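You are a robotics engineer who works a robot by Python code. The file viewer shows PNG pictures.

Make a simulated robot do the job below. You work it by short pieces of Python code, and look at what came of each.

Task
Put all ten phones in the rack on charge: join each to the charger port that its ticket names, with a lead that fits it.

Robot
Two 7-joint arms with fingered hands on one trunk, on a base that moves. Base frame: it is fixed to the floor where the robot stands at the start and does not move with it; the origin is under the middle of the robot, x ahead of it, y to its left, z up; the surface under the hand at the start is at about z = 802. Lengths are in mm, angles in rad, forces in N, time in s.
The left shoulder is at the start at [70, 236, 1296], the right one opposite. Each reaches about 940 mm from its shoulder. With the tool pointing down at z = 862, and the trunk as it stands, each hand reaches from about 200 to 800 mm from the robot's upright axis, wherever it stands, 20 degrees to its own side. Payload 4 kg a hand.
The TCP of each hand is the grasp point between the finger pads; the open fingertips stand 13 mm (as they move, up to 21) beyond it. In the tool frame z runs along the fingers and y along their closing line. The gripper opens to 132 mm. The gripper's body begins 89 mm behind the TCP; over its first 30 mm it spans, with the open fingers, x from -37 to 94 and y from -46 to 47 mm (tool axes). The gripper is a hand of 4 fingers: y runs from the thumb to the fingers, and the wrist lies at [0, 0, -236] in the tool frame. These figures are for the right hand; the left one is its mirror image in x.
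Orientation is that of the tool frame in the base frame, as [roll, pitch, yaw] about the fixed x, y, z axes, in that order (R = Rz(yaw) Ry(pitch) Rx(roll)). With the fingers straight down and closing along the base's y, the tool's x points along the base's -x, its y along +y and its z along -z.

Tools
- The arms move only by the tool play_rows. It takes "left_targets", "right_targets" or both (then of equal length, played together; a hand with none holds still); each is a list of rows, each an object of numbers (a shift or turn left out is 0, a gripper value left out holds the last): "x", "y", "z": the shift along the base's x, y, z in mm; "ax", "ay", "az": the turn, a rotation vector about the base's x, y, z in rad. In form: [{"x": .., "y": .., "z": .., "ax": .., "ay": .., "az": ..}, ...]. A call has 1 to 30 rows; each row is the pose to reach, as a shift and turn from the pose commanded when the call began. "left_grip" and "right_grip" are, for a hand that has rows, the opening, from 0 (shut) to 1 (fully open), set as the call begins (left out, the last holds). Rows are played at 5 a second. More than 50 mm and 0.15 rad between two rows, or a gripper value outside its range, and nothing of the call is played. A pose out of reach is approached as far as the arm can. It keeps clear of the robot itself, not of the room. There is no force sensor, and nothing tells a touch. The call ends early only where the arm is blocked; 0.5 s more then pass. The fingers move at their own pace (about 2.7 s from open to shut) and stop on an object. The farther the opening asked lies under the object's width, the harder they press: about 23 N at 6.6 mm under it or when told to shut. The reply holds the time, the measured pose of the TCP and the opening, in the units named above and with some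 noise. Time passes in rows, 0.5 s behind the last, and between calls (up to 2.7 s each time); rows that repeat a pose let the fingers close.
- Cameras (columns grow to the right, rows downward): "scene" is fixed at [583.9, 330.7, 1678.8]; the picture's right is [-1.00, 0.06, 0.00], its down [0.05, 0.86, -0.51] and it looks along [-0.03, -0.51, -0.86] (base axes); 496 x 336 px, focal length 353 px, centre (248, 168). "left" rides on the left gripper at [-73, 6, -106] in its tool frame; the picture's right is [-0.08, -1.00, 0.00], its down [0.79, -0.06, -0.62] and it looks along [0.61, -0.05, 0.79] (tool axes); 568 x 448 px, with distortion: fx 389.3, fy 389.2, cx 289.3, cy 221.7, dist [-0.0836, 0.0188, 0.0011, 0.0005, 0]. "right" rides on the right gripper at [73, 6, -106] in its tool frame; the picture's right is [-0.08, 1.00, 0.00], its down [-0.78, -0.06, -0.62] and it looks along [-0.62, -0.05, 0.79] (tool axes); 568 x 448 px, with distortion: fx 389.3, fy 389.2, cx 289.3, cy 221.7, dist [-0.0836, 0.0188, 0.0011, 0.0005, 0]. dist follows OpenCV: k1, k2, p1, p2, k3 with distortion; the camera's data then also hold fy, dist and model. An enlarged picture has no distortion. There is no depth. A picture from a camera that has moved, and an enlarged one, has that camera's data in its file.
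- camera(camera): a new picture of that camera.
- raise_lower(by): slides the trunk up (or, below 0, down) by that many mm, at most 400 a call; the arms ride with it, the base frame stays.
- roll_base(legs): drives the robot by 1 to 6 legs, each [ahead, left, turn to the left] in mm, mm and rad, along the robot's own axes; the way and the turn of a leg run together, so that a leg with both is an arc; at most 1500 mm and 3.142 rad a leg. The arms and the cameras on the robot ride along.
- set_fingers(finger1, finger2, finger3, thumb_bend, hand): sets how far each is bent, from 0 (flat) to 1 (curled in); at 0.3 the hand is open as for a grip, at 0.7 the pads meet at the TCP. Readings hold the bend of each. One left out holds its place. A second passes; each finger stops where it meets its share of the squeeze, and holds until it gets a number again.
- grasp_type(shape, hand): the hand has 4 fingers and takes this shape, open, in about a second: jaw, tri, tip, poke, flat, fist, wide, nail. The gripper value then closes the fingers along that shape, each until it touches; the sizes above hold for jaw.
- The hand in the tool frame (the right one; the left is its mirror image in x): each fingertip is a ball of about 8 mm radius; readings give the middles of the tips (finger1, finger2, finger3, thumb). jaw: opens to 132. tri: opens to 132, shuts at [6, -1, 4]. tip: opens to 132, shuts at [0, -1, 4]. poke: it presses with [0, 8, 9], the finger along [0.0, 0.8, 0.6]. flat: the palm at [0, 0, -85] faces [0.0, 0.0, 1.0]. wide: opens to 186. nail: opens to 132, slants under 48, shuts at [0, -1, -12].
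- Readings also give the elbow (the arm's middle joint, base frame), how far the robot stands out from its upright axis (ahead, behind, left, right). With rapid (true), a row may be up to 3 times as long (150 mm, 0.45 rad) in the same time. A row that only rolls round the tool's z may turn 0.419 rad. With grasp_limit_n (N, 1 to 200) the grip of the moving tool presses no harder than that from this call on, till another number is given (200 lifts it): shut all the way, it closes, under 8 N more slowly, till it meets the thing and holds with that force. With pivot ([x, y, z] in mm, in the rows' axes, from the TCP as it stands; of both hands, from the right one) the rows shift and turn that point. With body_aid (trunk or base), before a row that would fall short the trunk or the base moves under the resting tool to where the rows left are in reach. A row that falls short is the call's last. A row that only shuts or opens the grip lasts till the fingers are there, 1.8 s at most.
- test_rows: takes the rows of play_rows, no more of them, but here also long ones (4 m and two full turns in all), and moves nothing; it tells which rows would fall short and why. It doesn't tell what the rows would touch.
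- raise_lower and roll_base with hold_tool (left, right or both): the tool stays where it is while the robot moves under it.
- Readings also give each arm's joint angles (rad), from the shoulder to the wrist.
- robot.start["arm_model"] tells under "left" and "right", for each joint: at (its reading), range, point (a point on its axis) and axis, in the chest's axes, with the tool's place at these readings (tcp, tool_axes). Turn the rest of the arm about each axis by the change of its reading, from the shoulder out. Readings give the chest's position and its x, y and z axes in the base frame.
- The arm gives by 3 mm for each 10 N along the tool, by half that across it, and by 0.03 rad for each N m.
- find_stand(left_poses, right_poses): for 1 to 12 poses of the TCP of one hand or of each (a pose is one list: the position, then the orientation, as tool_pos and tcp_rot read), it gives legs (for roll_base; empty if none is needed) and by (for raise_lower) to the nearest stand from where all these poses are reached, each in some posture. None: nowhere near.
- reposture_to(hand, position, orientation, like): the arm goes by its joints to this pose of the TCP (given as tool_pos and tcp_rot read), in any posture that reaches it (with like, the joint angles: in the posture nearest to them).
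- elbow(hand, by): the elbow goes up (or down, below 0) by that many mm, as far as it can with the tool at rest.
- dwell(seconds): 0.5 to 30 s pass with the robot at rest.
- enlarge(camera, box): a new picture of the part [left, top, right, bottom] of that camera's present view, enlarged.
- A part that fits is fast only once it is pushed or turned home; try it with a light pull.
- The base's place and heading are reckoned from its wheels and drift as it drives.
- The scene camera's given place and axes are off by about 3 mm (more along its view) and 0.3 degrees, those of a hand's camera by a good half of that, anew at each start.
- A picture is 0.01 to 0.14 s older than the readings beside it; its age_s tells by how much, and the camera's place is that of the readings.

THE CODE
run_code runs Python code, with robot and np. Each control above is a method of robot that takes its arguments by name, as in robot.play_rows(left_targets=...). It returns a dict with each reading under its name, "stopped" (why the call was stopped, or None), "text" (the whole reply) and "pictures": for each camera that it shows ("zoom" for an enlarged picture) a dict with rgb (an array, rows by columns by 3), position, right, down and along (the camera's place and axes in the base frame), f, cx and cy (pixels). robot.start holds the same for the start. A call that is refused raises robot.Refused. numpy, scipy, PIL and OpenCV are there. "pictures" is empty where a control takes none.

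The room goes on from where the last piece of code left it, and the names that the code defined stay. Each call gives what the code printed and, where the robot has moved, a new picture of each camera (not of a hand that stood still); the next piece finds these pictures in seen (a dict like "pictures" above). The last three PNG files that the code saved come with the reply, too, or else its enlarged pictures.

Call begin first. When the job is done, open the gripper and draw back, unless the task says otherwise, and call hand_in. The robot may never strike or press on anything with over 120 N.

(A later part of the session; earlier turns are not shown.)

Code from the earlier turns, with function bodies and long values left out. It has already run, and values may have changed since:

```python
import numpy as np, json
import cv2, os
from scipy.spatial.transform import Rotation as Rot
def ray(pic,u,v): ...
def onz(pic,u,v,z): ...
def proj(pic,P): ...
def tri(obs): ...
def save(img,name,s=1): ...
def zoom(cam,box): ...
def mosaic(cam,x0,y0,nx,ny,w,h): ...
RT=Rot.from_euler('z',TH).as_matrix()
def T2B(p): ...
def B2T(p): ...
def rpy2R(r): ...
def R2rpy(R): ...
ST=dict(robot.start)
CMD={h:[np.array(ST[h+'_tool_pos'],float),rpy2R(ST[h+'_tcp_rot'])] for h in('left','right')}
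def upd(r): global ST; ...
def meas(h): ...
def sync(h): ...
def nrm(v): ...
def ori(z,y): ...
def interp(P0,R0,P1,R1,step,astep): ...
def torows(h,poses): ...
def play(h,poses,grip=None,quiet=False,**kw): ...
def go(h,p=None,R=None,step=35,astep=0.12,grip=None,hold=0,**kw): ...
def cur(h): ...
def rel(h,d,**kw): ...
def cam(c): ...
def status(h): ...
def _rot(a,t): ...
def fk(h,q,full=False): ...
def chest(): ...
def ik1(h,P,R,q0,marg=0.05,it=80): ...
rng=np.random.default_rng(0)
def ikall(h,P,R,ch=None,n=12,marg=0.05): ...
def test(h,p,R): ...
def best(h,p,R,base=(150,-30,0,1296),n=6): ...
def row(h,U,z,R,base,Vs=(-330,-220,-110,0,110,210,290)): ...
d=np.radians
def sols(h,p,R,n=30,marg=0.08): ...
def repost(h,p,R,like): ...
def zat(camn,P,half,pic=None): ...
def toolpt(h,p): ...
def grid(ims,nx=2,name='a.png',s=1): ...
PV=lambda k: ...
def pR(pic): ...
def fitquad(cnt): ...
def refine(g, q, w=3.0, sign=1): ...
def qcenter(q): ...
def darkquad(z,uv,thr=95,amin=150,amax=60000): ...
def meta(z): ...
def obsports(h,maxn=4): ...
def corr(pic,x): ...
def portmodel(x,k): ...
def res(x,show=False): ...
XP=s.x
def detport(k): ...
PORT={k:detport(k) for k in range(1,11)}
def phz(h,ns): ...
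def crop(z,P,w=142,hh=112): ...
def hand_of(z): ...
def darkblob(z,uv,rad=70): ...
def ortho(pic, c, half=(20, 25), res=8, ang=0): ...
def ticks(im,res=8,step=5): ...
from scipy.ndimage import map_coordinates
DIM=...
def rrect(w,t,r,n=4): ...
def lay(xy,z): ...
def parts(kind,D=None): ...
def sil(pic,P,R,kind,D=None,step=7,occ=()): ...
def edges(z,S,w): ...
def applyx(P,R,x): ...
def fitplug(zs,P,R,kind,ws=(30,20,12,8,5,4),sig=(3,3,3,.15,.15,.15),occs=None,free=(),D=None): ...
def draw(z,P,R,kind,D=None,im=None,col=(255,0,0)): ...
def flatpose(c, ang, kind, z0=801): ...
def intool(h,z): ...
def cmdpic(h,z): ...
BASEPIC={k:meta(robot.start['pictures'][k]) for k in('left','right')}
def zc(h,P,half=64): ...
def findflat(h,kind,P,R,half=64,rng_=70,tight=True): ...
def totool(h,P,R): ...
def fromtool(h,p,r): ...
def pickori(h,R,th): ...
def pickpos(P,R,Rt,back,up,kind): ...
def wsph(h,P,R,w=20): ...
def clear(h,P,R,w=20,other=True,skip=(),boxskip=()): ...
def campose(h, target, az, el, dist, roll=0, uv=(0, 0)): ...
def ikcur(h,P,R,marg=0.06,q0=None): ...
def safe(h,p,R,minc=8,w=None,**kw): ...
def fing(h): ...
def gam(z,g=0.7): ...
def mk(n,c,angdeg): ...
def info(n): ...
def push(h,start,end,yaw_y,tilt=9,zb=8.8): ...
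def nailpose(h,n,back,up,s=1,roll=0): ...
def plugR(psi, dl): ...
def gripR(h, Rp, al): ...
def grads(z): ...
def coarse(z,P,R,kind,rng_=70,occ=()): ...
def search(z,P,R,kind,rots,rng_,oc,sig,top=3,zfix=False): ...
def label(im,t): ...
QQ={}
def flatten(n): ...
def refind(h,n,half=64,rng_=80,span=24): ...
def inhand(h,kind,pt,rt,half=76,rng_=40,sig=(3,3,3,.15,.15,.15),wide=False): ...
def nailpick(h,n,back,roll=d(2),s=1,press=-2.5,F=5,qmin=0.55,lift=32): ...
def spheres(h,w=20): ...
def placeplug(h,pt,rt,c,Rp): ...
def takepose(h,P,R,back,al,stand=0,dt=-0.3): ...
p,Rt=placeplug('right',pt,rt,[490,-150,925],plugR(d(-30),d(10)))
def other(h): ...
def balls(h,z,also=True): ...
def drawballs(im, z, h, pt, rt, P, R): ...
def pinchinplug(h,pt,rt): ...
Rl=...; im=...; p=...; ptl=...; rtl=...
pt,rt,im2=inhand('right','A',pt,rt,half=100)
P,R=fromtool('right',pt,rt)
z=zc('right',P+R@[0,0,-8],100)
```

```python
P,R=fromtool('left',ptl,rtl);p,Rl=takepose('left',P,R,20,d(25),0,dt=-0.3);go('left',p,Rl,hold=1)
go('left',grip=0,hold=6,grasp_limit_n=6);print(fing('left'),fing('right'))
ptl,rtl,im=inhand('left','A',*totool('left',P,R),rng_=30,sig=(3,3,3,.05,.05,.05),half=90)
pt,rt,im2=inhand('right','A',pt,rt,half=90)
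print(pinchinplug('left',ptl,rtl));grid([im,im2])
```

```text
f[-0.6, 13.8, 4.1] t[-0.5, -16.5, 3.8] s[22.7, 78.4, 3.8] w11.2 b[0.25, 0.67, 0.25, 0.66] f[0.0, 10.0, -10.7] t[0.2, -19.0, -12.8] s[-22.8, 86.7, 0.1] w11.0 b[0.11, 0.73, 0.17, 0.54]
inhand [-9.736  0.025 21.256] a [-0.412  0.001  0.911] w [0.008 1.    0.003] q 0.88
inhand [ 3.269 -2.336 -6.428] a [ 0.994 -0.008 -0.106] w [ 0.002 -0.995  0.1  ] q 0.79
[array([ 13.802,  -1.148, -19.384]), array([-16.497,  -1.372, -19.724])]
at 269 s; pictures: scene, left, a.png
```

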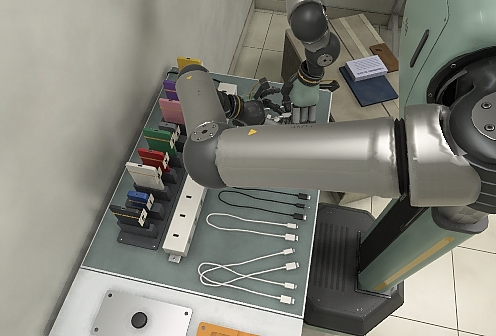

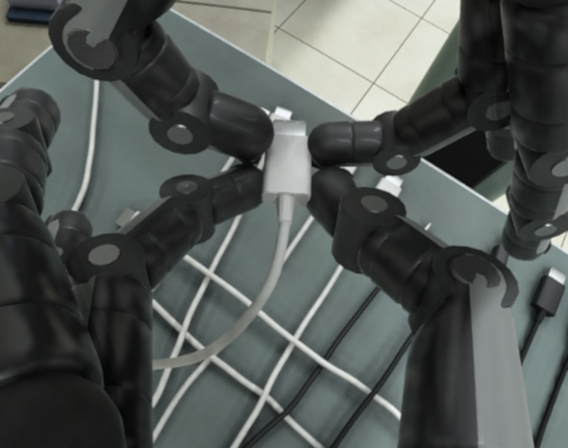

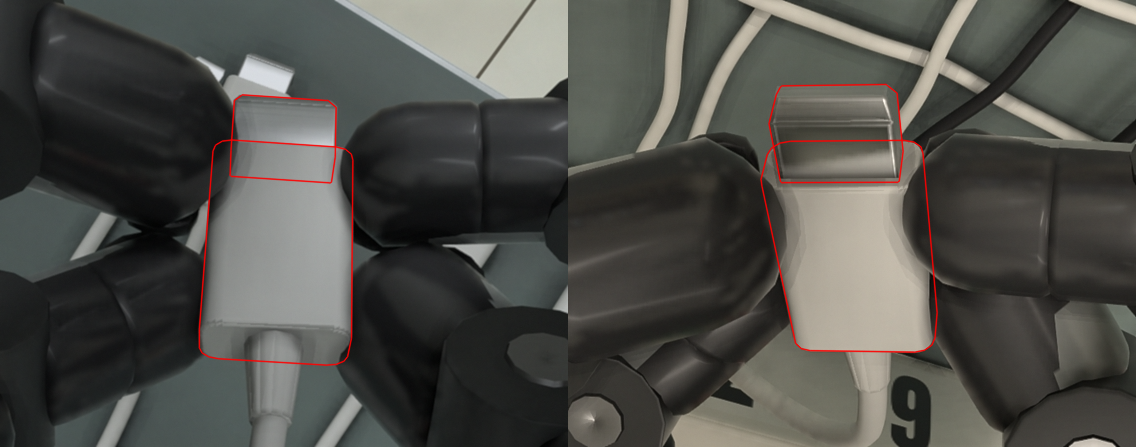

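```python
go('right',grip=0.25,hold=4);print(fing('right'))
P,R=fromtool('left',ptl,rtl)
rel('right',RT.T@(R[:,2]*18+R[:,1]*3),step=6);rel('right',RT.T@(R[:,2]*25+R[:,1]*10),step=15)
ptl,rtl,im=inhand('left','A',ptl,rtl,rng_=40,half=76);print(fing('left'))
go('left',grip=0,hold=3,grasp_limit_n=18)
P_,R_=campose('right',B2T(P),d(-120),d(5),260);print(B2T(P_),clear('right',P_,R_,40),test('right',B2T(P_),R_)[:200])
ptl,rtl,im2=inhand('left','A',ptl,rtl,rng_=40,half=76);print(fing('left'),pinchinplug('left',ptl,rtl))
grid([im,im2])
```

```text
f[0.5, 24.8, -10.9] t[0.6, -26.8, -12.8] s[-23.3, 102.8, -12.3] w33.7 b[0.02, 0.65, 0.01, 0.47]
inhand [-11.996  -1.279  19.04 ] a [-0.446 -0.017  0.895] w [0.01  1.    0.024] q 0.77
f[-0.1, 12.4, 5.3] t[0.1, -17.2, 4.3] s[22.5, 90.8, -4.6] w11.0 b[0.13, 0.67, 0.13, 0.66]
[ 425.696 -266.987  927.469] (np.float64(95.3), 'hand', 6) right hand would fall short: row 1 (row 1: joint 4, 5 at its end (1 is at the shoulder); short by 102.0 mm and 0.855 rad; another posture of the arm reaches the last pose; with body_aid the robot look
inhand [-12.485  -1.903  17.451] a [-0.445  0.02   0.895] w [ 0.014  1.    -0.016] q 0.78
f[0.2, 10.6, 4.2] t[-0.2, -17.6, 3.9] s[22.8, 78.5, 3.0] w11.2 b[0.25, 0.69, 0.25, 0.66] [array([ 12.887,  -5.389, -17.254]), array([-15.307,  -5.044, -17.921])]
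at 275 s; pictures: scene, right, a.png
```

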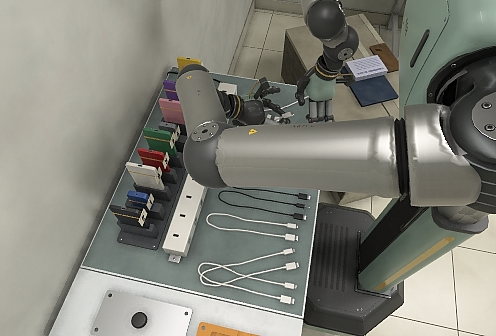

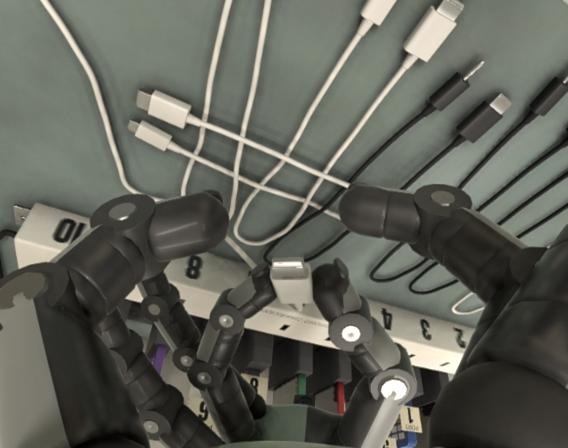

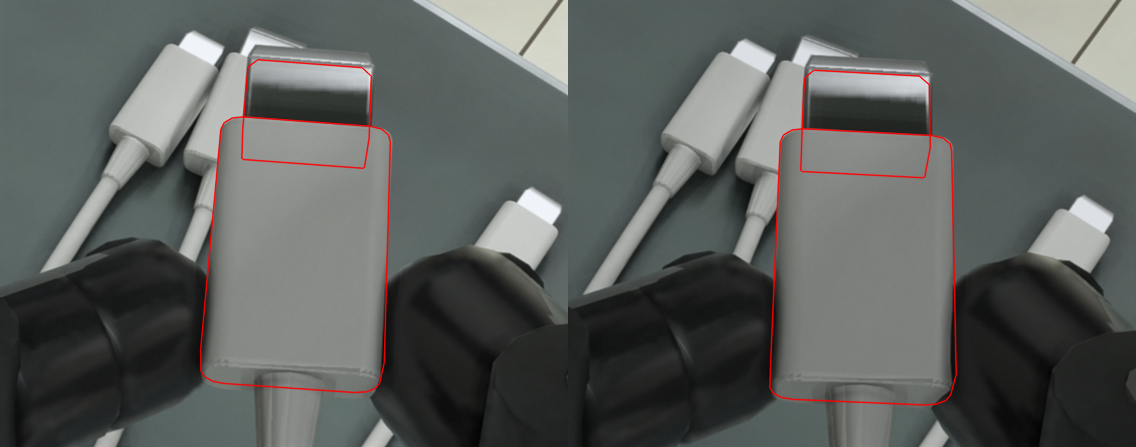

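```python
def nomin(h,al,back,dt=0):
    # plug pose in the tool frame for a side pinch
    rt=gripR(h,np.eye(3),al).T;return np.array([0,-0.7,4.2])+rt@[0,-dt,back],rt
def inhand2(h,kind,als,back,half=76,rng_=50):
    z=None;bs=[]
    for al in als:
        P,R=fromtool(h,*nomin(h,d(al),back))
        if z is None:Pm,Rm=fromtool(h,*nomin(h,d(np.mean(als)),back));z=zc(h,Pm+Rm@[0,0,-8],half);oc=balls(h,z,False)
        P1,R1,q=search(z,P,R,kind,[(0,0,0)],rng_,oc,(3,3,3,.15,.06,.06));pt,rt=totool(h,P1,R1)
        bs.append((q,pt,rt,P1,R1));print(al,'->',round(alpha(h,rt),1),pt,'q %.2f'%q,np.mean(pinchinplug(h,pt,rt),0))
    q,pt,rt,P1,R1=max(bs,key=lambda b:b[0]);QQ['hand']=q;return pt,rt,draw(z,P1,R1,kind)
def alpha(h,rt):return np.degrees(np.arctan2(rt[0,2]*(1 if h=='right' else -1),rt[2,2]))
ptl,rtl,im=inhand2('left','A',(30,40,50,60),19)
P,R=fromtool('left',ptl,rtl);z=zc('right',P+R@[0,0,-8],76);P1,R1,q=search(z,P,R,'A',[(a,0,0) for a in(-10,0,10)],80,[],(3,3,3,.15,.06,.06));print(q,alpha('left',totool('left',P1,R1)[1]),B2T(P1-P))
grid([im,draw(z,P1,R1,'A')])
```

```text
30 -> 30.7 [-12.536  -1.902  17.951] q 0.82 [ -1.154  -3.688 -18.385]
40 -> 37.4 [-13.283  -1.908  17.303] q 0.79 [ -1.106  -2.474 -18.636]
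50 -> 37.5 [-13.377  -1.892  17.089] q 0.80 [ -1.133  -2.683 -18.522]
60 -> 47.6 [-14.634  -1.845  15.927] q 0.69 [ -1.14   -1.095 -18.853]
0.6805555555555556 41.31879939370996 [0.331 2.284 2.528]
at 275 s; pictures: a.png
```

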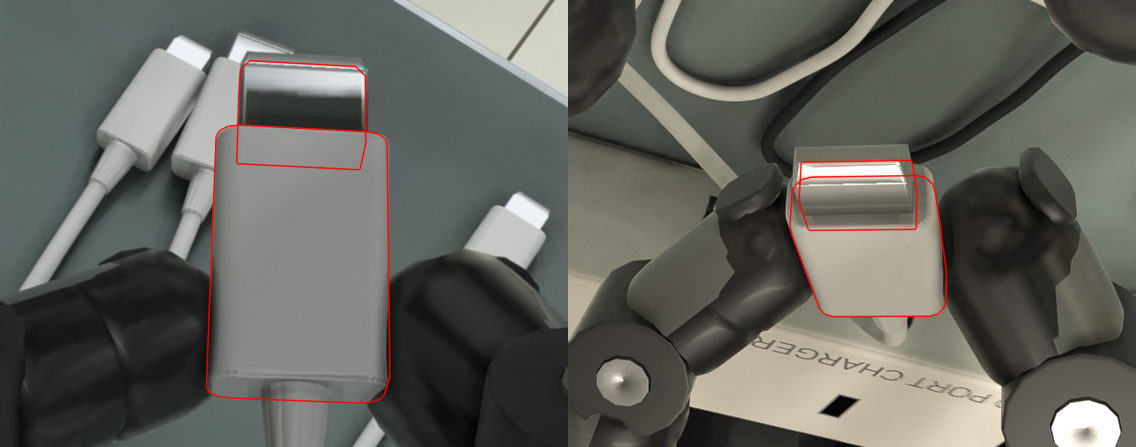

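```python
safe('right',[480,-290,990],ori([0,0.3,-1],[0,1,0]))
safe('right',[520,-290,960],ori([0,0.6,-1],[-1,0.3,0]))
YAWP=XP[3]
def upR(h):
    ev=np.array([-np.sin(YAWP),np.cos(YAWP),0]);t=ev if h=='left' else -ev;a=np.array([0,0,-1.]);return RT@np.stack([np.cross(t,a),t,a],1)
ptl,rtl=nomin('left',d(44),19,-1)
p,Rl=placeplug('left',ptl,rtl,[640,-60,930],upR('left'));print(p,RT.T@Rl)
safe('left',p,Rl,step=15,astep=0.08,hold=1);status('left');print(fing('left'))
for az in(-170,-150,-135,-120,-90):
  for el in(5,20):
    for roll in(0,45,-45,90,-90):
        P_,R_=campose('right',[710,-55,855],d(az),d(el),240,d(roll));q,ok=ikcur('right',P_,R_);cl=clear('right',P_,R_,60)
        if ok and cl[0]>5:print(az,el,roll,B2T(P_),q,cl)
```

```text
Traceback (most recent call last):
  File "code50", line 1, in <module>
    safe('right',[480,-290,990],ori([0,0.3,-1],[0,1,0]))
    ~~~~^^^^^^^^^^^^^^^^^^^^^^^^^^^^^^^^^^^^^^^^^^^^^^^^
  File "code31", line 6, in safe
    if not t.startswith('every'):raise RuntimeError(t)
                                 ^^^^^^^^^^^^^^^^^^^^^
RuntimeError: right hand would fall short: row 1 (row 1: joint 4, 5 at its end (1 is at the shoulder); short by 140.0 mm and 0.628 rad; another posture of the arm reaches the last pose; with body_aid the robot looks for a place from which the rows are in reach)
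right fingertips at the last pose, as now bent (base frame): [[388.0, -310.0, 1031.0], [391.0, -387.0, 1007.0], [432.0, -321.0, 1031.0], [377.0, -434.0, 994.0]]
at 275 s; pictures: scene
```

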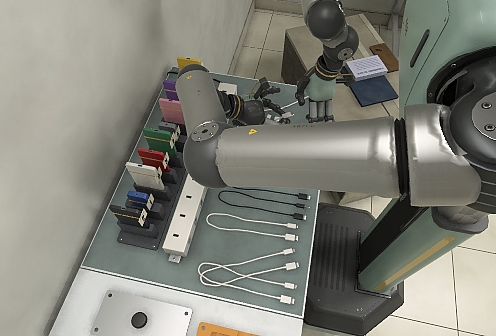

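```python
def pathok(h,wps,minc,w,other=True,skip=(),marg=0.03):
    q=np.array(ST[h+'_joint angles']);A=CMD[h];c0=clear(h,*A,w,other,skip)[0]
    for B in wps:
        for a,b in interp(*A,*B,25,0.12):
            cl=clear(h,a,b,w,other,skip)
            if cl[0]<min(minc,c0-1):return False,cl
            q,ok=ikcur(h,a,b,marg,q)
            if not ok:return False,'ik'
        A=B
    return True,q
def move(h,p,R,minc=8,w=None,skip=(),spread=70,tries=150,vias=(),**kw):
    w=w or ST[h+'_width'];G=(T2B(p),R);A=CMD[h]
    cl=clear(h,*G,w,True,skip)
    if cl[0]<minc:raise RuntimeError(f'goal clearance {cl}')
    rv=Rot.from_matrix(R@A[1].T).as_rotvec();why=None
    for i in range(tries):
        if i==0:wps=[(T2B(a),b) for a,b in vias]+[G]
        else:
            s=rng.uniform(0.25,0.75);k=min(1,0.3+i/40)
            wps=[(A[0]+(G[0]-A[0])*s+T2B(rng.normal(0,spread*k,3)*[1,1,0.6]+[0,0,20*k]),Rot.from_rotvec(rng.normal(0,0.25*k,3)).as_matrix()@Rot.from_rotvec(rv*rng.uniform(0.15,0.85)).as_matrix()@A[1]),G]
        ok,x=pathok(h,wps,minc,w,True,skip)
        if not ok:why=why or x;continue
        t=robot.test_rows(**{h+'_targets':torows(h,wps)})['text']
        if not t.startswith('every'):why=t[:200];continue
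        ps=[];B=A
        for W in wps:ps+=interp(*B,*W,kw.get('step',35),kw.get('astep',0.12));B=W
        ps+=[ps[-1]]*kw.get('hold',0)
        if len(wps)>1:print(h,'via',B2T(wps[0][0]).round())
        return play(h,ps,grip=kw.get('grip'))
    raise RuntimeError(f'no path {why}')
status('right')
move('right',[520,-290,950],ori([0,0.6,-1],[-1,0.3,0]))
YAWP=XP[3]
def upR(h):
    ev=np.array([-np.sin(YAWP),np.cos(YAWP),0]);t=ev if h=='left' else -ev;a=np.array([0,0,-1.]);return RT@np.stack([np.cross(t,a),t,a],1)
ptl,rtl=nomin('left',d(44),19,-1)
p,Rl=placeplug('left',ptl,rtl,[660,-60,900],upR('left'));print(p,RT.T@Rl)
move('left',p,Rl,step=15,astep=0.08,hold=1,spread=25);status('left');print(fing('left'))
for az in(-170,-150,-135,-120,-90):
  for el in(5,20):
    for roll in(0,45,-45,90,-90):
        P_,R_=campose('right',[710,-55,855],d(az),d(el),240,d(roll));q,ok=ikcur('right',P_,R_);cl=clear('right',P_,R_,60,False)
        if ok and cl[0]>5:print(az,el,roll,B2T(P_),q,cl)
```

```text
right T [ 454.467 -170.018  924.9  ] cmd [ 454.892 -169.305  925.977] z [ 0.206  0.06  -0.977] y [-0.494  0.868 -0.05 ] w 35.2 q [1.262, 0.611, -1.977, 2.519, -1.457, -0.838, 1.412] elb [ 538.137 -429.723 1269.2  ]
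Traceback (most recent call last):
  File "code51", line 32, in <module>
    move('right',[520,-290,950],ori([0,0.6,-1],[-1,0.3,0]))
    ~~~~^^^^^^^^^^^^^^^^^^^^^^^^^^^^^^^^^^^^^^^^^^^^^^^^^^^
  File "code51", line 30, in move
    raise RuntimeError(f'no path {why}')
RuntimeError: no path ik
at 275 s; pictures: none, as the robot has not moved
```

```python
def pathok(h,wps,minc,w,other=True,skip=(),marg=0.03):
    q=np.array(ST[h+'_joint angles']);A=CMD[h];c0=clear(h,*A,w,other,skip)[0];i=0
    for B in wps:
        for a,b in interp(*A,*B,25,0.12):
            cl=clear(h,a,b,w,other,skip);i+=1
            if cl[0]<min(minc,c0-1):return False,cl
            q1,ok=ikcur(h,a,b,marg,q)
            if not ok and i<5:q1,ok=ikcur(h,a,b,-0.02,q)
            if not ok:return False,('ik',i,q1)
            q=q1
        A=B
    return True,q
move('right',[500,-240,925],ori([0,0,-1],[-0.5,0.87,0]))
move('right',[530,-290,950],ori([0,0.5,-1],[-1,0.3,0]))
YAWP=XP[3]
def upR(h):
    ev=np.array([-np.sin(YAWP),np.cos(YAWP),0]);t=ev if h=='left' else -ev;a=np.array([0,0,-1.]);return RT@np.stack([np.cross(t,a),t,a],1)
ptl,rtl=nomin('left',d(44),19,-1)
p,Rl=placeplug('left',ptl,rtl,[660,-60,900],upR('left'));print(p,RT.T@Rl)
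move('left',p,Rl,step=15,astep=0.08,hold=1,spread=25);status('left');print(fing('left'))
for az in(-170,-150,-135,-120,-90):
  for el in(5,20):
    for roll in(0,45,-45,90,-90):
        P_,R_=campose('right',[710,-55,855],d(az),d(el),240,d(roll));q,ok=ikcur('right',P_,R_);cl=clear('right',P_,R_,60,False)
        if ok and cl[0]>5:print(az,el,roll,B2T(P_),q,cl)
```

```text
[659.31  -58.079 922.021] [[-0.004 -1.    -0.003]
 [-0.719  0.005 -0.695]
 [ 0.695  0.    -0.719]]
left T [656.696 -57.681 923.4  ] cmd [659.31  -58.079 922.021] z [-0.006 -0.695 -0.719] y [-1.     0.002  0.006] w 12.7 q [1.47, 0.511, -2.187, 1.74, -0.216, 0.119, -0.407] elb [ 565.856  366.63  1324.   ]
f[0.7, 9.9, 3.6] t[-0.2, -17.6, 3.9] s[22.8, 78.1, 2.7] w12.7 b[0.26, 0.7, 0.26, 0.66]
-170 5 0 [600.141 -74.733 857.148] [ 0.888  0.444 -2.318  1.957  1.268 -1.24  -0.793] (np.float64(26.3), 'table', 15)
-170 5 45 [599.36  -69.316 859.111] [ 0.704  0.817 -2.028  1.944  0.709 -0.443  0.081] (np.float64(16.2), 'table', 6)
-170 20 0 [604.434 -73.976 885.963] [ 0.602  0.585 -1.299  2.08  -1.017 -1.314  0.564] (np.float64(62.6), 'table', 15)
-170 20 45 [604.147 -68.472 887.815] [ 0.931  0.893 -1.97   2.107  0.189 -0.626  0.519] (np.float64(49.5), 'table', 6)
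-170 20 -45 [606.181 -79.011 888.289] [ 0.555  0.363 -1.46   1.899 -0.625 -1.916 -0.329] (np.float64(7.1), 'table', 15)
-170 20 90 [605.49  -65.722 892.759] [ 0.576  0.89  -1.853  1.861  0.657 -0.012  0.861] (np.float64(28.6), 'table', 6)
-150 5 0 [ 613.515 -111.117  857.148] [ 0.874  0.851 -2.078  2.05   0.516 -0.776 -0.609] (np.float64(26.3), 'table', 15)
-150 5 45 [ 610.929 -106.294  859.111] [ 0.851  0.98  -1.978  1.855  0.298 -0.011  0.151] (np.float64(16.2), 'table', 6)
-150 20 0 [ 617.29  -108.938  885.963] [ 1.166  0.793 -1.969  2.137 -0.441 -0.882  0.196] (np.float64(56.8), 'charger', 6)
-150 20 45 [ 615.139 -103.863  887.815] [ 1.047  1.006 -1.924  1.989 -0.118 -0.164  0.44 ] (np.float64(42.1), 'charger', 6)
-150 20 -45 [ 620.654 -113.071  888.289] [ 1.03   0.542 -2.021  2.076 -0.359 -1.577 -0.391] (np.float64(7.1), 'table', 15)
-150 20 90 [ 615.46  -100.82   892.759] [ 0.668  0.992 -1.714  1.717  0.236  0.412  0.9  ] (np.float64(28.6), 'table', 6)
-135 5 0 [ 631.327 -134.177  857.148] [ 0.986  0.975 -2.051  1.986  0.212 -0.434 -0.574] (np.float64(19.5), 'charger', 6)
-135 5 45 [ 627.58  -130.188  859.111] [ 0.944  0.982 -1.925  1.691  0.039  0.326  0.099] (np.float64(6.7), 'charger', 6)
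-135 20 0 [ 634.41  -131.095  885.963] [ 1.221  0.904 -1.987  2.076 -0.384 -0.581 -0.132] (np.float64(47.0), 'charger', 5)
-135 20 45 [ 631.018 -126.75   887.815] [ 1.126  0.986 -1.89   1.821 -0.318  0.161  0.302] (np.float64(16.5), 'charger', 6)
-135 20 -45 [ 638.728 -134.217  888.289] [ 1.243  0.577 -2.506  2.095  0.769 -1.237 -1.316] (np.float64(7.1), 'table', 15)
-135 20 90 [ 630.54  -123.728  892.759] [ 0.747  0.943 -1.607  1.51  -0.123  0.734  0.782] (np.float64(28.6), 'table', 6)
-120 5 0 [ 654.5   -151.841  857.148] [ 1.075  1.001 -2.009  1.844 -0.01  -0.089 -0.636] (np.float64(15.3), 'charger', 5)
-120 20 0 [ 656.68  -148.066  885.963] [ 1.287  0.929 -1.993  1.951 -0.43  -0.276 -0.371] (np.float64(45.5), 'charger', 5)
-120 20 45 [ 652.28  -144.747  887.815] [ 1.194  0.883 -1.869  1.59  -0.532  0.453  0.091] (np.float64(8.5), 'charger', 6)
-120 20 -45 [ 661.66  -149.964  888.289] [ 1.052  0.913 -2.118  2.076  0.381 -0.818 -1.515] (np.float64(7.1), 'table', 15)
-120 20 90 [ 651.036 -141.952  892.759] [ 0.912  0.77  -1.638  1.177 -0.554  1.044  0.487] (np.float64(7.3), 'charger', 7)
at 286 s; pictures: scene, right, left
```

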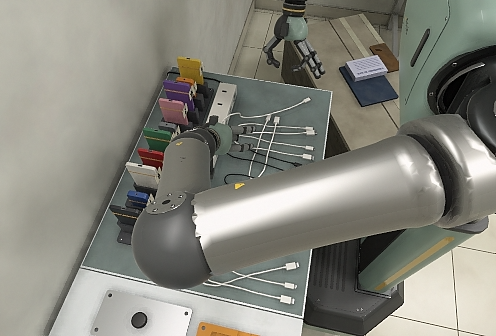

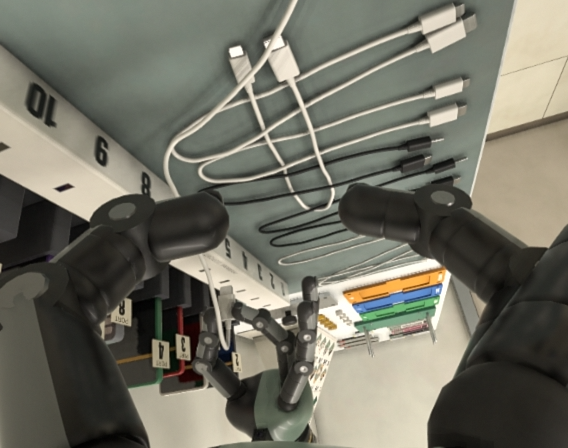

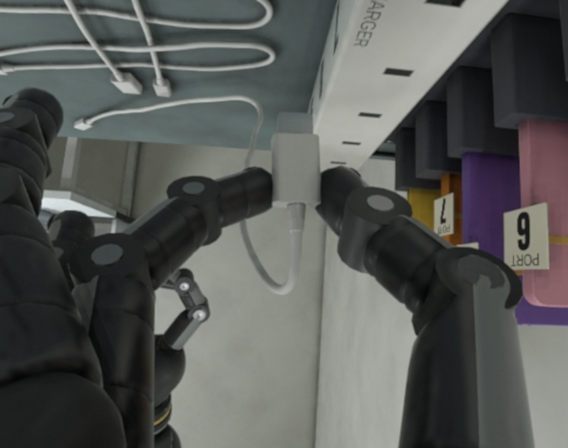

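```python
upd(robot.grasp_type(shape='tip',hand='right'));go('right',grip=0.45,hold=3)
ptl,rtl,im=inhand2('left','A',(35,45,55,65),19)
P,R=fromtool('left',ptl,rtl);p,Rl=placeplug('left',ptl,rtl,PORT[6]+[0,0,25],upR('left'));print(clear('left',T2B(p),Rl,16))
go('left',cur('left')+(PORT[6]+[0,0,30]-B2T(P)),step=15,hold=1)
P_,R_=campose('right',[710,-55,860],d(-140),d(17),250,0)
move('right',B2T(P_),R_,hold=1)
P,R=fromtool('left',ptl,rtl)
zl=zc('left',P+R@[0,0,0],90);zr=zc('right',P+R@[0,0,0],56)
grid([gam(zl),gam(zr)],2,s=1.3)
```

```text
35 -> 39.7 [-13.458  -2.091  16.964] q 0.86 [ -0.671  -2.07  -18.998]
45 -> 39.8 [-13.5    -2.086  16.882] q 0.86 [ -0.685  -2.131 -18.963]
55 -> 39.9 [-13.59   -2.058  16.686] q 0.90 [ -0.722  -2.302 -18.875]
65 -> 57.3 [-14.712  -1.83   12.678] q 0.41 [ -0.42   -0.557 -17.526]
(np.float64(10.5), 't_green', 7)
at 293 s; pictures: scene, right, left, a.png
```

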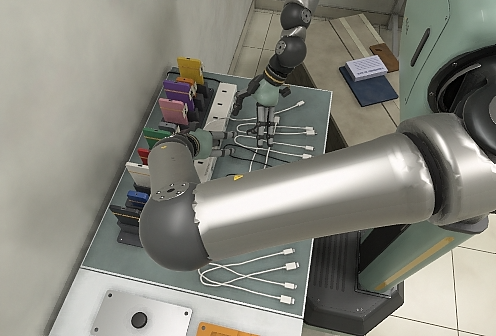

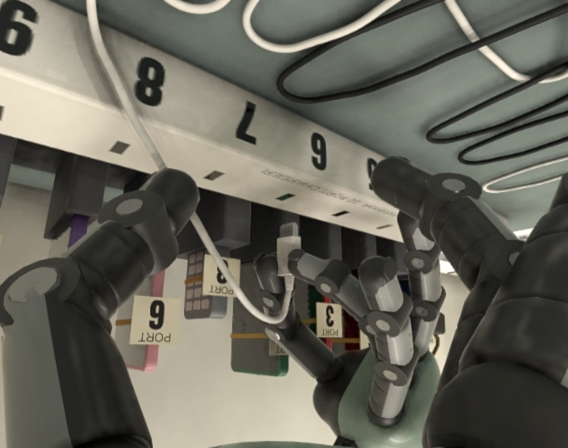

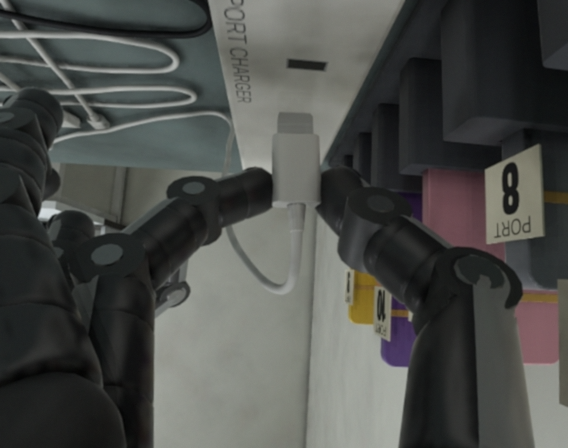

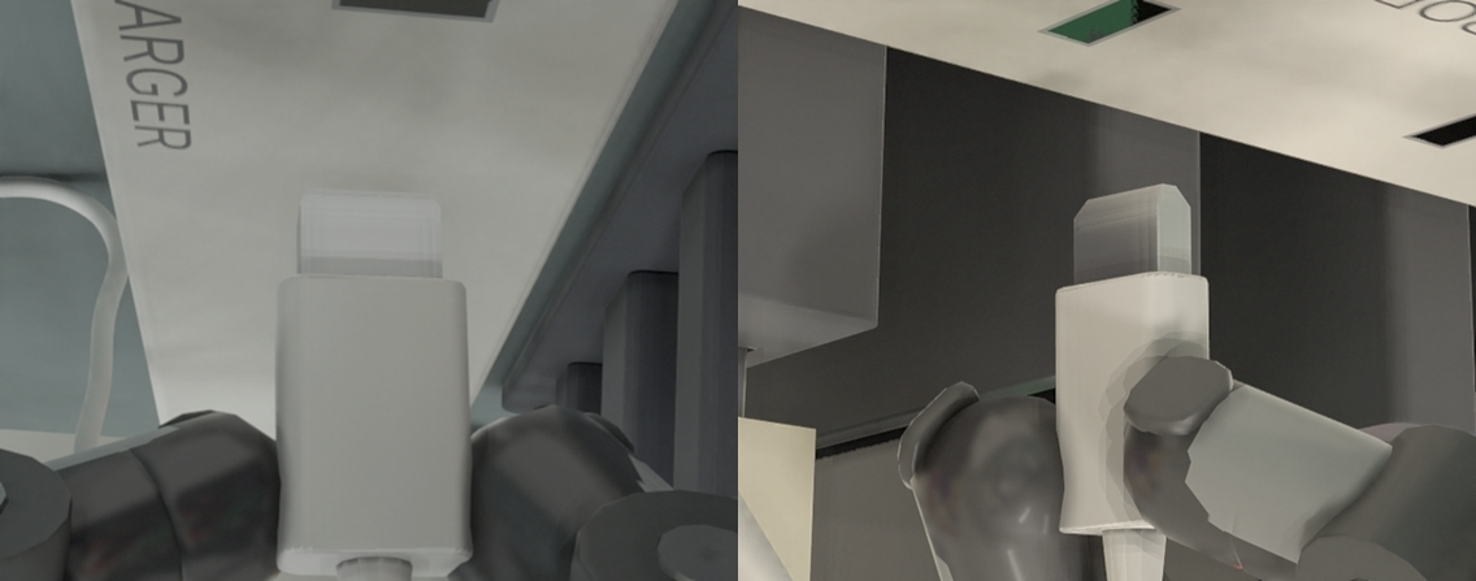

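```python
PD={'A':(13.25,5.7),'C':(9.65,3.8),'B':(4.4,4.4)}
def portpts(c,kind,grow=0,n=40):
    w,t=PD[kind];w=w/2+grow;t=t/2+grow;eu=np.array([np.cos(YAWP),np.sin(YAWP),0]);ev=np.array([-np.sin(YAWP),np.cos(YAWP),0])
    if kind=='B':
        a=np.linspace(0,2*np.pi,n,endpoint=False);xy=np.c_[np.cos(a),np.sin(a)]*w;tg=np.c_[-np.sin(a),np.cos(a)]
    else:
        s=np.linspace(-.85,.85,12);s2=np.linspace(-.65,.65,7)
        xy=np.vstack([np.c_[s*w,s*0+t],np.c_[s*w,s*0-t],np.c_[s2*0+w,s2*t],np.c_[s2*0-w,s2*t]]);tg=np.vstack([[[1,0]]*24,[[0,1]]*14])
    f=lambda q:(np.array(c)+q[:,:1]*eu+q[:,1:]*ev)@RT.T
    return f(xy),f(xy+tg*0.1)
def regport(z,c,kind,rng_=70,polys=()):
    g=cv2.GaussianBlur(z['rgb'].astype(np.float32).mean(2),(0,0),0.8);gp=np.pad(np.sqrt(g+5),300,mode='edge')
    I=proj(z,portpts(c,kind,-0.45)[0]);O=proj(z,portpts(c,kind,0.45)[0]);c2=proj(z,T2B(c));r=rng_;sc=np.zeros((2*r+1,)*2)
    for a,b in zip(np.round(I).astype(int)+300,np.round(O).astype(int)+300):
        if min(*a,*b)<r or max(a[0],b[0])>=gp.shape[1]-r-1 or max(a[1],b[1])>=gp.shape[0]-r-1:continue
        sc+=np.clip(gp[b[1]-r:b[1]+r+1,b[0]-r:b[0]+r+1]-gp[a[1]-r:a[1]+r+1,a[0]-r:a[0]+r+1],-1,2.5)
    sc=cv2.GaussianBlur(sc,(0,0),1.5);iy,ix=np.unravel_index(sc.argmax(),sc.shape);sh=np.array([ix-r,iy-r],float)
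    X,X2=portpts(c,kind);p0=proj(z,X);t=proj(z,X2)-p0;t/=np.linalg.norm(t,axis=1)[:,None];n=np.c_[t[:,1],-t[:,0]];n*=np.sign(((p0-c2)*n).sum(1))[:,None];s=0
    for w in(6,4,3):
        p=c2+(p0-c2)*(1+s)+sh;o=np.arange(-w,w+.01,0.25);Y=p[:,None]+n[:,None]*o[None,:,None]
        G=np.gradient(np.sqrt(map_coordinates(g,[Y[...,1],Y[...,0]],order=1,mode='nearest')+5),0.25,axis=1);k=G.argmax(1);wt=np.clip(G.max(1)/0.5,0,1)*(k>0)*(k<len(o)-1)
        for po in polys:wt*=np.array([cv2.pointPolygonTest(po,(float(a),float(b)),True)<-4 for a,b in p])
        A=np.c_[n,((p0-c2)*n).sum(1)];e=o[k];x=np.zeros(3)
        for _ in range(5):
            ww=wt/(1+((e-A@x)/1.0)**2);x=np.linalg.solve(A.T@(A*ww[:,None])+np.diag([1e-2,1e-2,2e3]),A.T@(ww*e))
        sh+=x[:2];s+=x[2]
    q=float(((np.abs(e-A@x)<1.2)&(wt>0.4)).mean());dep=(T2B(c)-z['position'])@z['along']
    z2=dict(z);dl=-(np.array(z['right'])*sh[0]+np.array(z['down'])*sh[1])*dep/z['f'];z2['position']=z['position']+dl
    return z2,q,s,dl
def drawport(im,z,c,kind):
    for u,v in proj(z,portpts(c,kind)[0]):cv2.circle(im,(int(u*8),int(v*8)),8,(0,255,255),-1,cv2.LINE_AA,3)
    return im
def zc2(h,P,half):
    z=zat(h,P,half,dict(cmdpic(h,BASEPIC[h]),rgb=np.zeros((448,568,1))));p=cmdpic(h,z)
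    U_,_,Vt=np.linalg.svd(pR(z));p['right'],p['down'],p['along']=(U_@Vt).T;return p
def zfit(h,P,span):
    dep=np.linalg.norm(P-cmdpic(h,BASEPIC[h])['position']);return zc2(h,P,float(np.clip(389*span/dep/2*568/448,48,140)))
def stereo(h,kind,pt,rt,c,sig=(2,2,2,.15,.05,.05),rng_=60,pshift=None):
    P,R=fromtool(h,pt,rt);top=P-R[:,2]*DIM[kind]['l'];mid=(top+T2B(c))/2;span=np.linalg.norm(top-T2B(c))+18
    zs=[];ocs=[];qs=[];Ps=[]
    for hh in(h,other(h)):
        z=zfit(hh,mid,span);oc=balls(h,z,False)
        P1,R1,q1=search(z,P,R,kind,[(0,0,0)],rng_,oc,(1,1,1,.03,.02,.02))
        dv=P1-P;sh=proj(z,P1)-proj(z,P);oc=[(u+sh[0]*(hh!=h),v+sh[1]*(hh!=h),r*(1.0 if hh==h else 1.35)) for u,v,r in oc]
        z2,q,s,dl=regport(z,c,kind,rng_+20,sil(z,P1,R1,kind)[1]);zs.append(z2);ocs.append(oc);qs+=[q1,q];Ps.append((z2,*proj(z,P1)))
    P1,e=tri(Ps)
    P1,R1,q,_=fitplug(zs,P1,R,kind,ws=(10,7,5,4),sig=sig,occs=ocs)
    tip=B2T(P1+R1[:,2]*DIM[kind]['tl'])-c;Rr=RT.T@upR(h);rv=np.degrees(RT.T@Rot.from_matrix(upR(h)@R1.T).as_rotvec())
    print('tip-port',tip,'turn needed(deg about U,V,Z)',rv.round(1),'q %.2f'%q,np.round(qs,2),e)
    ims=[drawport(draw(z,P1,R1,kind,im=gam(z)),z,c,kind) for z in zs]
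    # in-hand pose as the own camera sees it
    z0=zs[0];dl=z0['position']-cmdpic(h,BASEPIC[h])['position']
    return dict(P=P1,R=R1,tip=tip,rv=rv,ims=ims,q=q,qs=qs,pt=totool(h,P1-dl,R1)[0],rt=totool(h,P1-dl,R1)[1],dl=dl,zs=zs,ocs=ocs)
S=stereo('left','A',ptl,rtl,PORT[6]);grid(S['ims'],2,s=1.3);print(S['pt'],alpha('left',S['rt']),B2T(S['dl']))
```

```text
tip-port [-3.343  0.238 19.222] turn needed(deg about U,V,Z) [ 4.  -4.   2.3] q 0.82 [0.78 0.95 0.91 1.  ] [0.1, 0.1]
[-13.906  -2.36   16.037] 40.0748092332142 [-3.017  0.166 -2.168]
at 293 s; pictures: a.png
```

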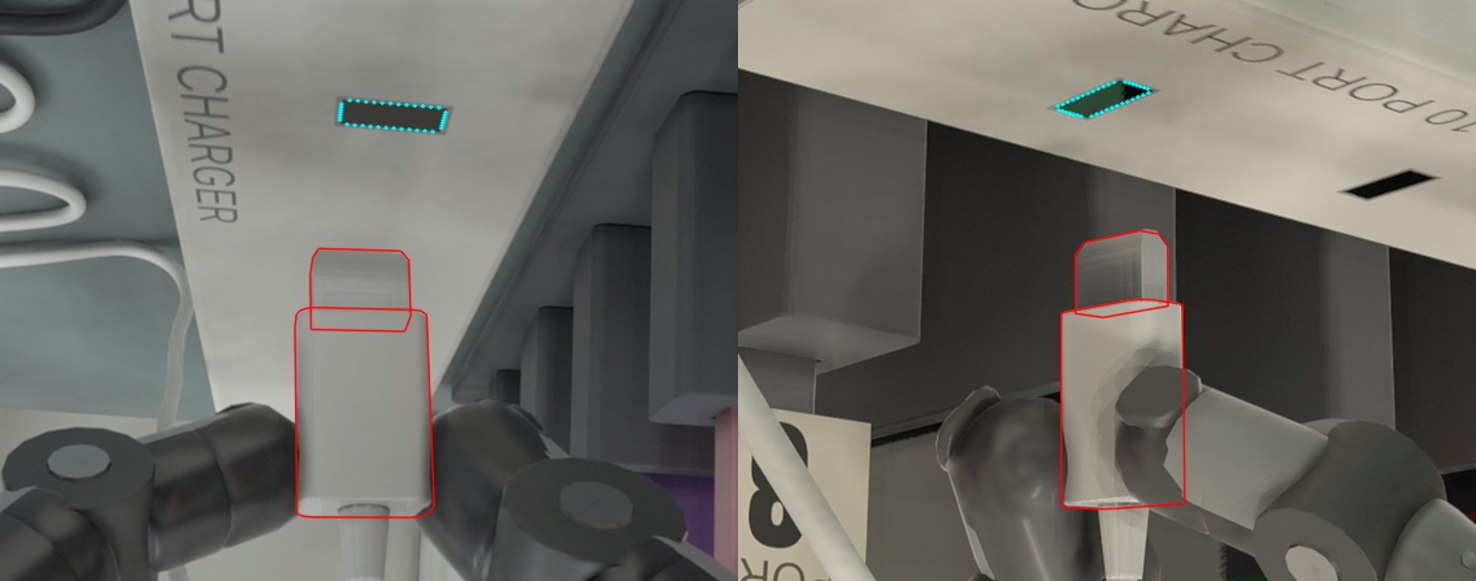

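```python
def correct(h,kind,S,height,rot=1.0,step=6):
    P,R=fromtool(h,S['pt'],S['rt']);tip=P+R[:,2]*DIM[kind]['tl']
    rv=np.radians(S['rv'])*rot
    if kind=='B':rv[2]=0
    Q=Rot.from_rotvec(RT@rv).as_matrix();P0,R0=CMD[h]
    newP=tip+Q@(P0-tip)+T2B(np.array([0,0,height])-S['tip'])
    go(h,B2T(newP),Q@R0,step=step,astep=0.04,hold=2)
correct('left','A',S,8);S=stereo('left','A',S['pt'],S['rt'],PORT[6]);i1=S['ims']
correct('left','A',S,3,rot=0.7);S=stereo('left','A',S['pt'],S['rt'],PORT[6]);grid(i1+S['ims'],2);print(S['pt'],alpha('left',S['rt']),B2T(S['dl']),clear('left',*CMD['left'],16))
```

```text
tip-port [-0.21   0.288  8.691] turn needed(deg about U,V,Z) [0.3 0.1 0.3] q 0.75 [0.79 0.95 0.85 1.  ] [0.01, 0.01]
tip-port [ 0.469 -0.613  2.701] turn needed(deg about U,V,Z) [ 0.4 -0.2 -0.2] q 0.82 [0.82 0.92 0.82 0.82] [0.05, 0.05]
[-13.29   -2.17   15.773] 39.50526092578059 [-2.525  0.236 -2.358] (np.float64(8.2), 't_green', 7)
at 295 s; pictures: scene, left, a.png
```

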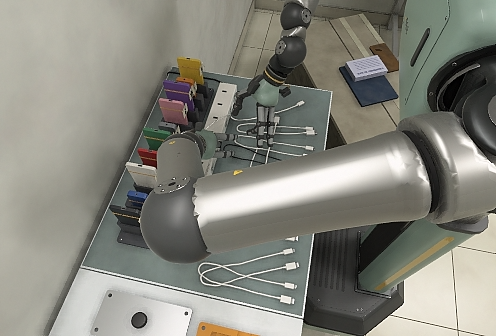

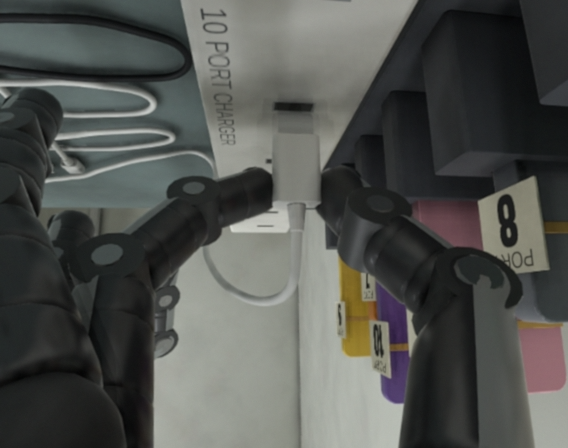

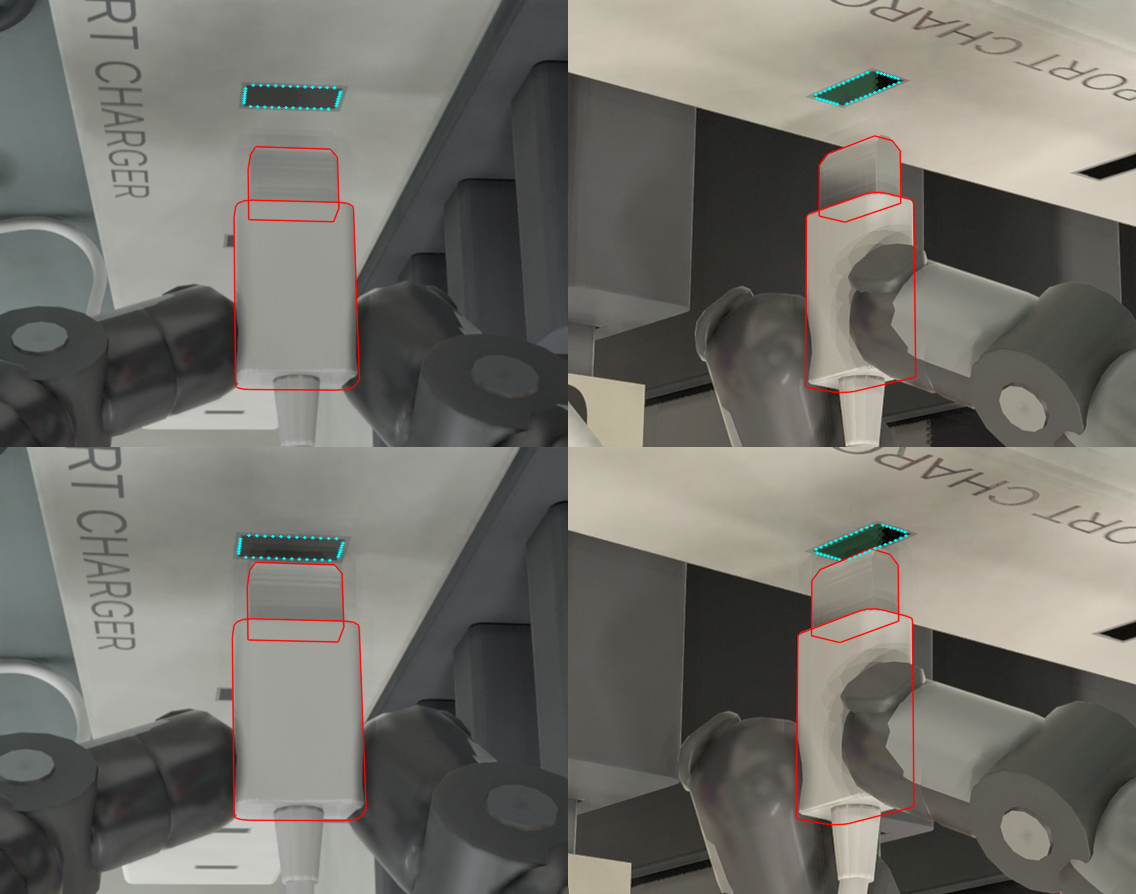

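```python
_sil0=sil;ZCUT=[None]
def sil(pic,P,R,kind,D=None,step=7,occ=()):
    out,polys=_sil0(pic,P,R,kind,D,step,occ)
    if ZCUT[0] is not None:
        ps=parts(kind,D);out=[s for s in out if (P+R@(ps[s[0]][s[1]]*(1-s[3])+ps[s[0]][s[2]]*s[3]))[2]>ZCUT[0]]
    return out,polys
def track(h,kind,S,c,dz):
    # the watching camera stands still: keep its registration
    o=other(h);z0=S['zs'][1];z=zfit(o,T2B(np.array(c)+[0,0,14]),48)
    for k in('position','right','down','along'):z[k]=z0[k]
    R=upR(h) if kind!='B' else S['R'];ZCUT[0]=c[2]+0.2;bs=None
    try:
        for hz in sorted(set([max(0.2,dz+e) for e in(0,2,4,6)])):
            P=T2B(np.array(c)+[0,0,hz]);F=np.array(ST[h+'_fingertips']);oc=[]
            for k,r in((1,10.5),(3,11)):
                X=P+R@S['rt'].T@(F[k]-S['pt']);oc.append((*proj(z,X),z['f']*r/((X-z['position'])@z['along'])))
            P1,R1,q,_=fitplug([z],P,R,kind,ws=(10,7,5,4),sig=(.2,.3,2,.06,.02,.02),occs=[oc])
            if bs is None or q>bs[2]+0.01:bs=(P1,R1,q)
        P1,R1,q=bs;im=draw(z,P1,R1,kind,im=gam(z))
    finally:ZCUT[0]=None
    g=B2T(P1)-c;print('gap',g,'tilt',np.degrees(RT.T@R1[:,2])[:2].round(1),'q %.2f'%q,'give',B2T(meas(h)[0])-cur(h),ST[h+'_width']);return g[2],im,z
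correct('left','A',S,-2,rot=0,step=2);c0=cur('left');g,im,_=track('left','A',S,PORT[6],7);ims=[im]
for dz in(4,3,2):
    rel('left',[0,0,-dz],step=2,hold=1);g,im,_=track('left','A',S,PORT[6],g-dz);ims.append(im)
grid(ims)
```

```text
gap [ 0.07  -0.18   8.046] tilt [-0.3  0.6] q 0.77 give [-2.216 -0.202  2.208] 13.1
gap [ 0.132 -0.374  6.376] tilt [-0.6  2. ] q 0.76 give [-1.767 -0.701  2.308] 12.4
gap [ 0.119 -0.335  5.355] tilt [-0.5  2. ] q 0.71 give [-2.349  0.28   4.308] 12.4
!! left stopped None err 7.3 0.011 | t: 298.2 / left_tool_pos: [667.8, -242.9, 869.7] / left_tcp_rot: [-3.051, -0.705, -1.861] / left_width: 12.5 / left_shape: tip / left_bend: [0.26, 0.7, 0.26, 0.66] / left_fingertips: [[-22.6, 77.5, 3.2], [-0.1, 9.2, 3.8], [22.8, 78.1, 2.7], [-0.2, -17.6, 3.9]] / left_joint angles: [1.375, 0.403, -2.185, 1.506, -0
gap [0.001 0.003 3.76 ] tilt [-0.2 -0. ] q 0.26 give [-1.625 -1.595  6.908] 12.5
at 298 s; pictures: scene, left, a.png
```

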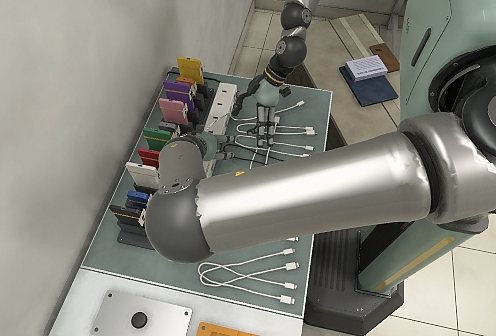

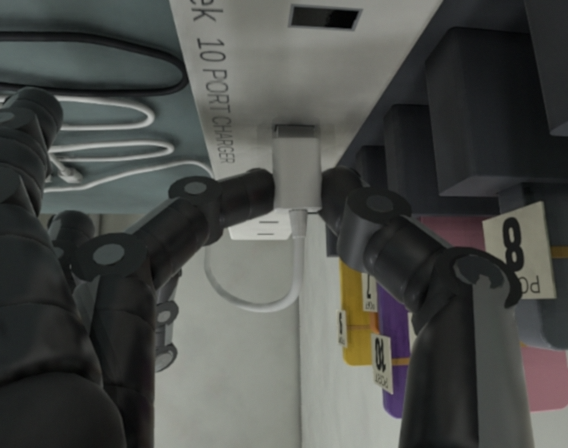

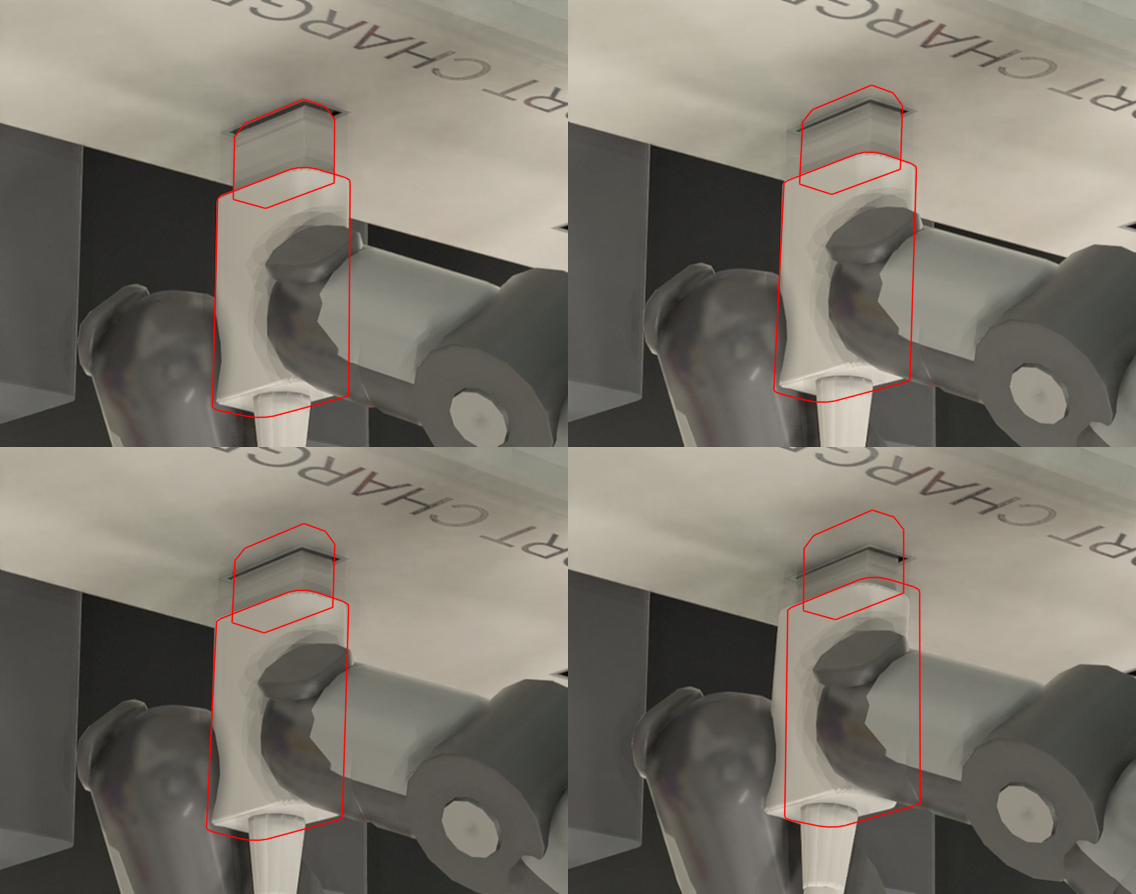

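```python
ims=[]
def play(h,poses,grip=None,tol=6,**kw):
    r=None
    for i in range(0,len(poses),30):
        ch=poses[i:i+30];a={h+'_targets':torows(h,ch)}
        if grip is not None and i==0:a[h+'_grip']=float(grip)
        r=upd(robot.play_rows(**a,**kw))
        CMD[h]=[ch[-1][0].copy(),ch[-1][1].copy()]
        P,R=meas(h);e=np.linalg.norm(P-CMD[h][0]);ea=Rot.from_matrix(R@CMD[h][1].T).magnitude()
        if r['stopped'] or e>tol or ea>0.06:
            print('!!',h,'stopped',r['stopped'],'err',round(e,1),round(ea,3),[l for l in r['text'].split('\n') if ':' not in l[:32] or 'short' in l])
            if r['stopped'] or e>20:
                sync(h);raise RuntimeError('stopped')
    return r
for dv in([0,1.8,0],[0,0.5,-2],[0,0.5,-2]):
    rel('left',dv,step=2,hold=1,tol=15);g,im,_=track('left','A',S,PORT[6],max(0,g+dv[2]-2));ims.append(im)
ims.append(gam(zc('left',T2B(PORT[6]+[0,0,12]),90)));print(fing('left'))
grid(ims)
```

```text
gap [ 0.144 -0.394  4.494] tilt [-0.6  2.6] q 0.80 give [-2.425 -2.371  5.608] 12.5
gap [ 0.056 -0.165  1.519] tilt [-0.2 -0.1] q 0.89 give [-1.069 -1.771  3.608] 12.6
gap [ 0.062 -0.163  0.262] tilt [-0.1  0.2] q 0.91 give [-2.84  -2.24   5.208] 12.6
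f[-0.2, 8.9, 2.3] t[-0.2, -17.6, 3.9] s[22.8, 78.1, 2.7] w12.6 b[0.26, 0.7, 0.26, 0.66]
at 300 s; pictures: scene, left, a.png
```

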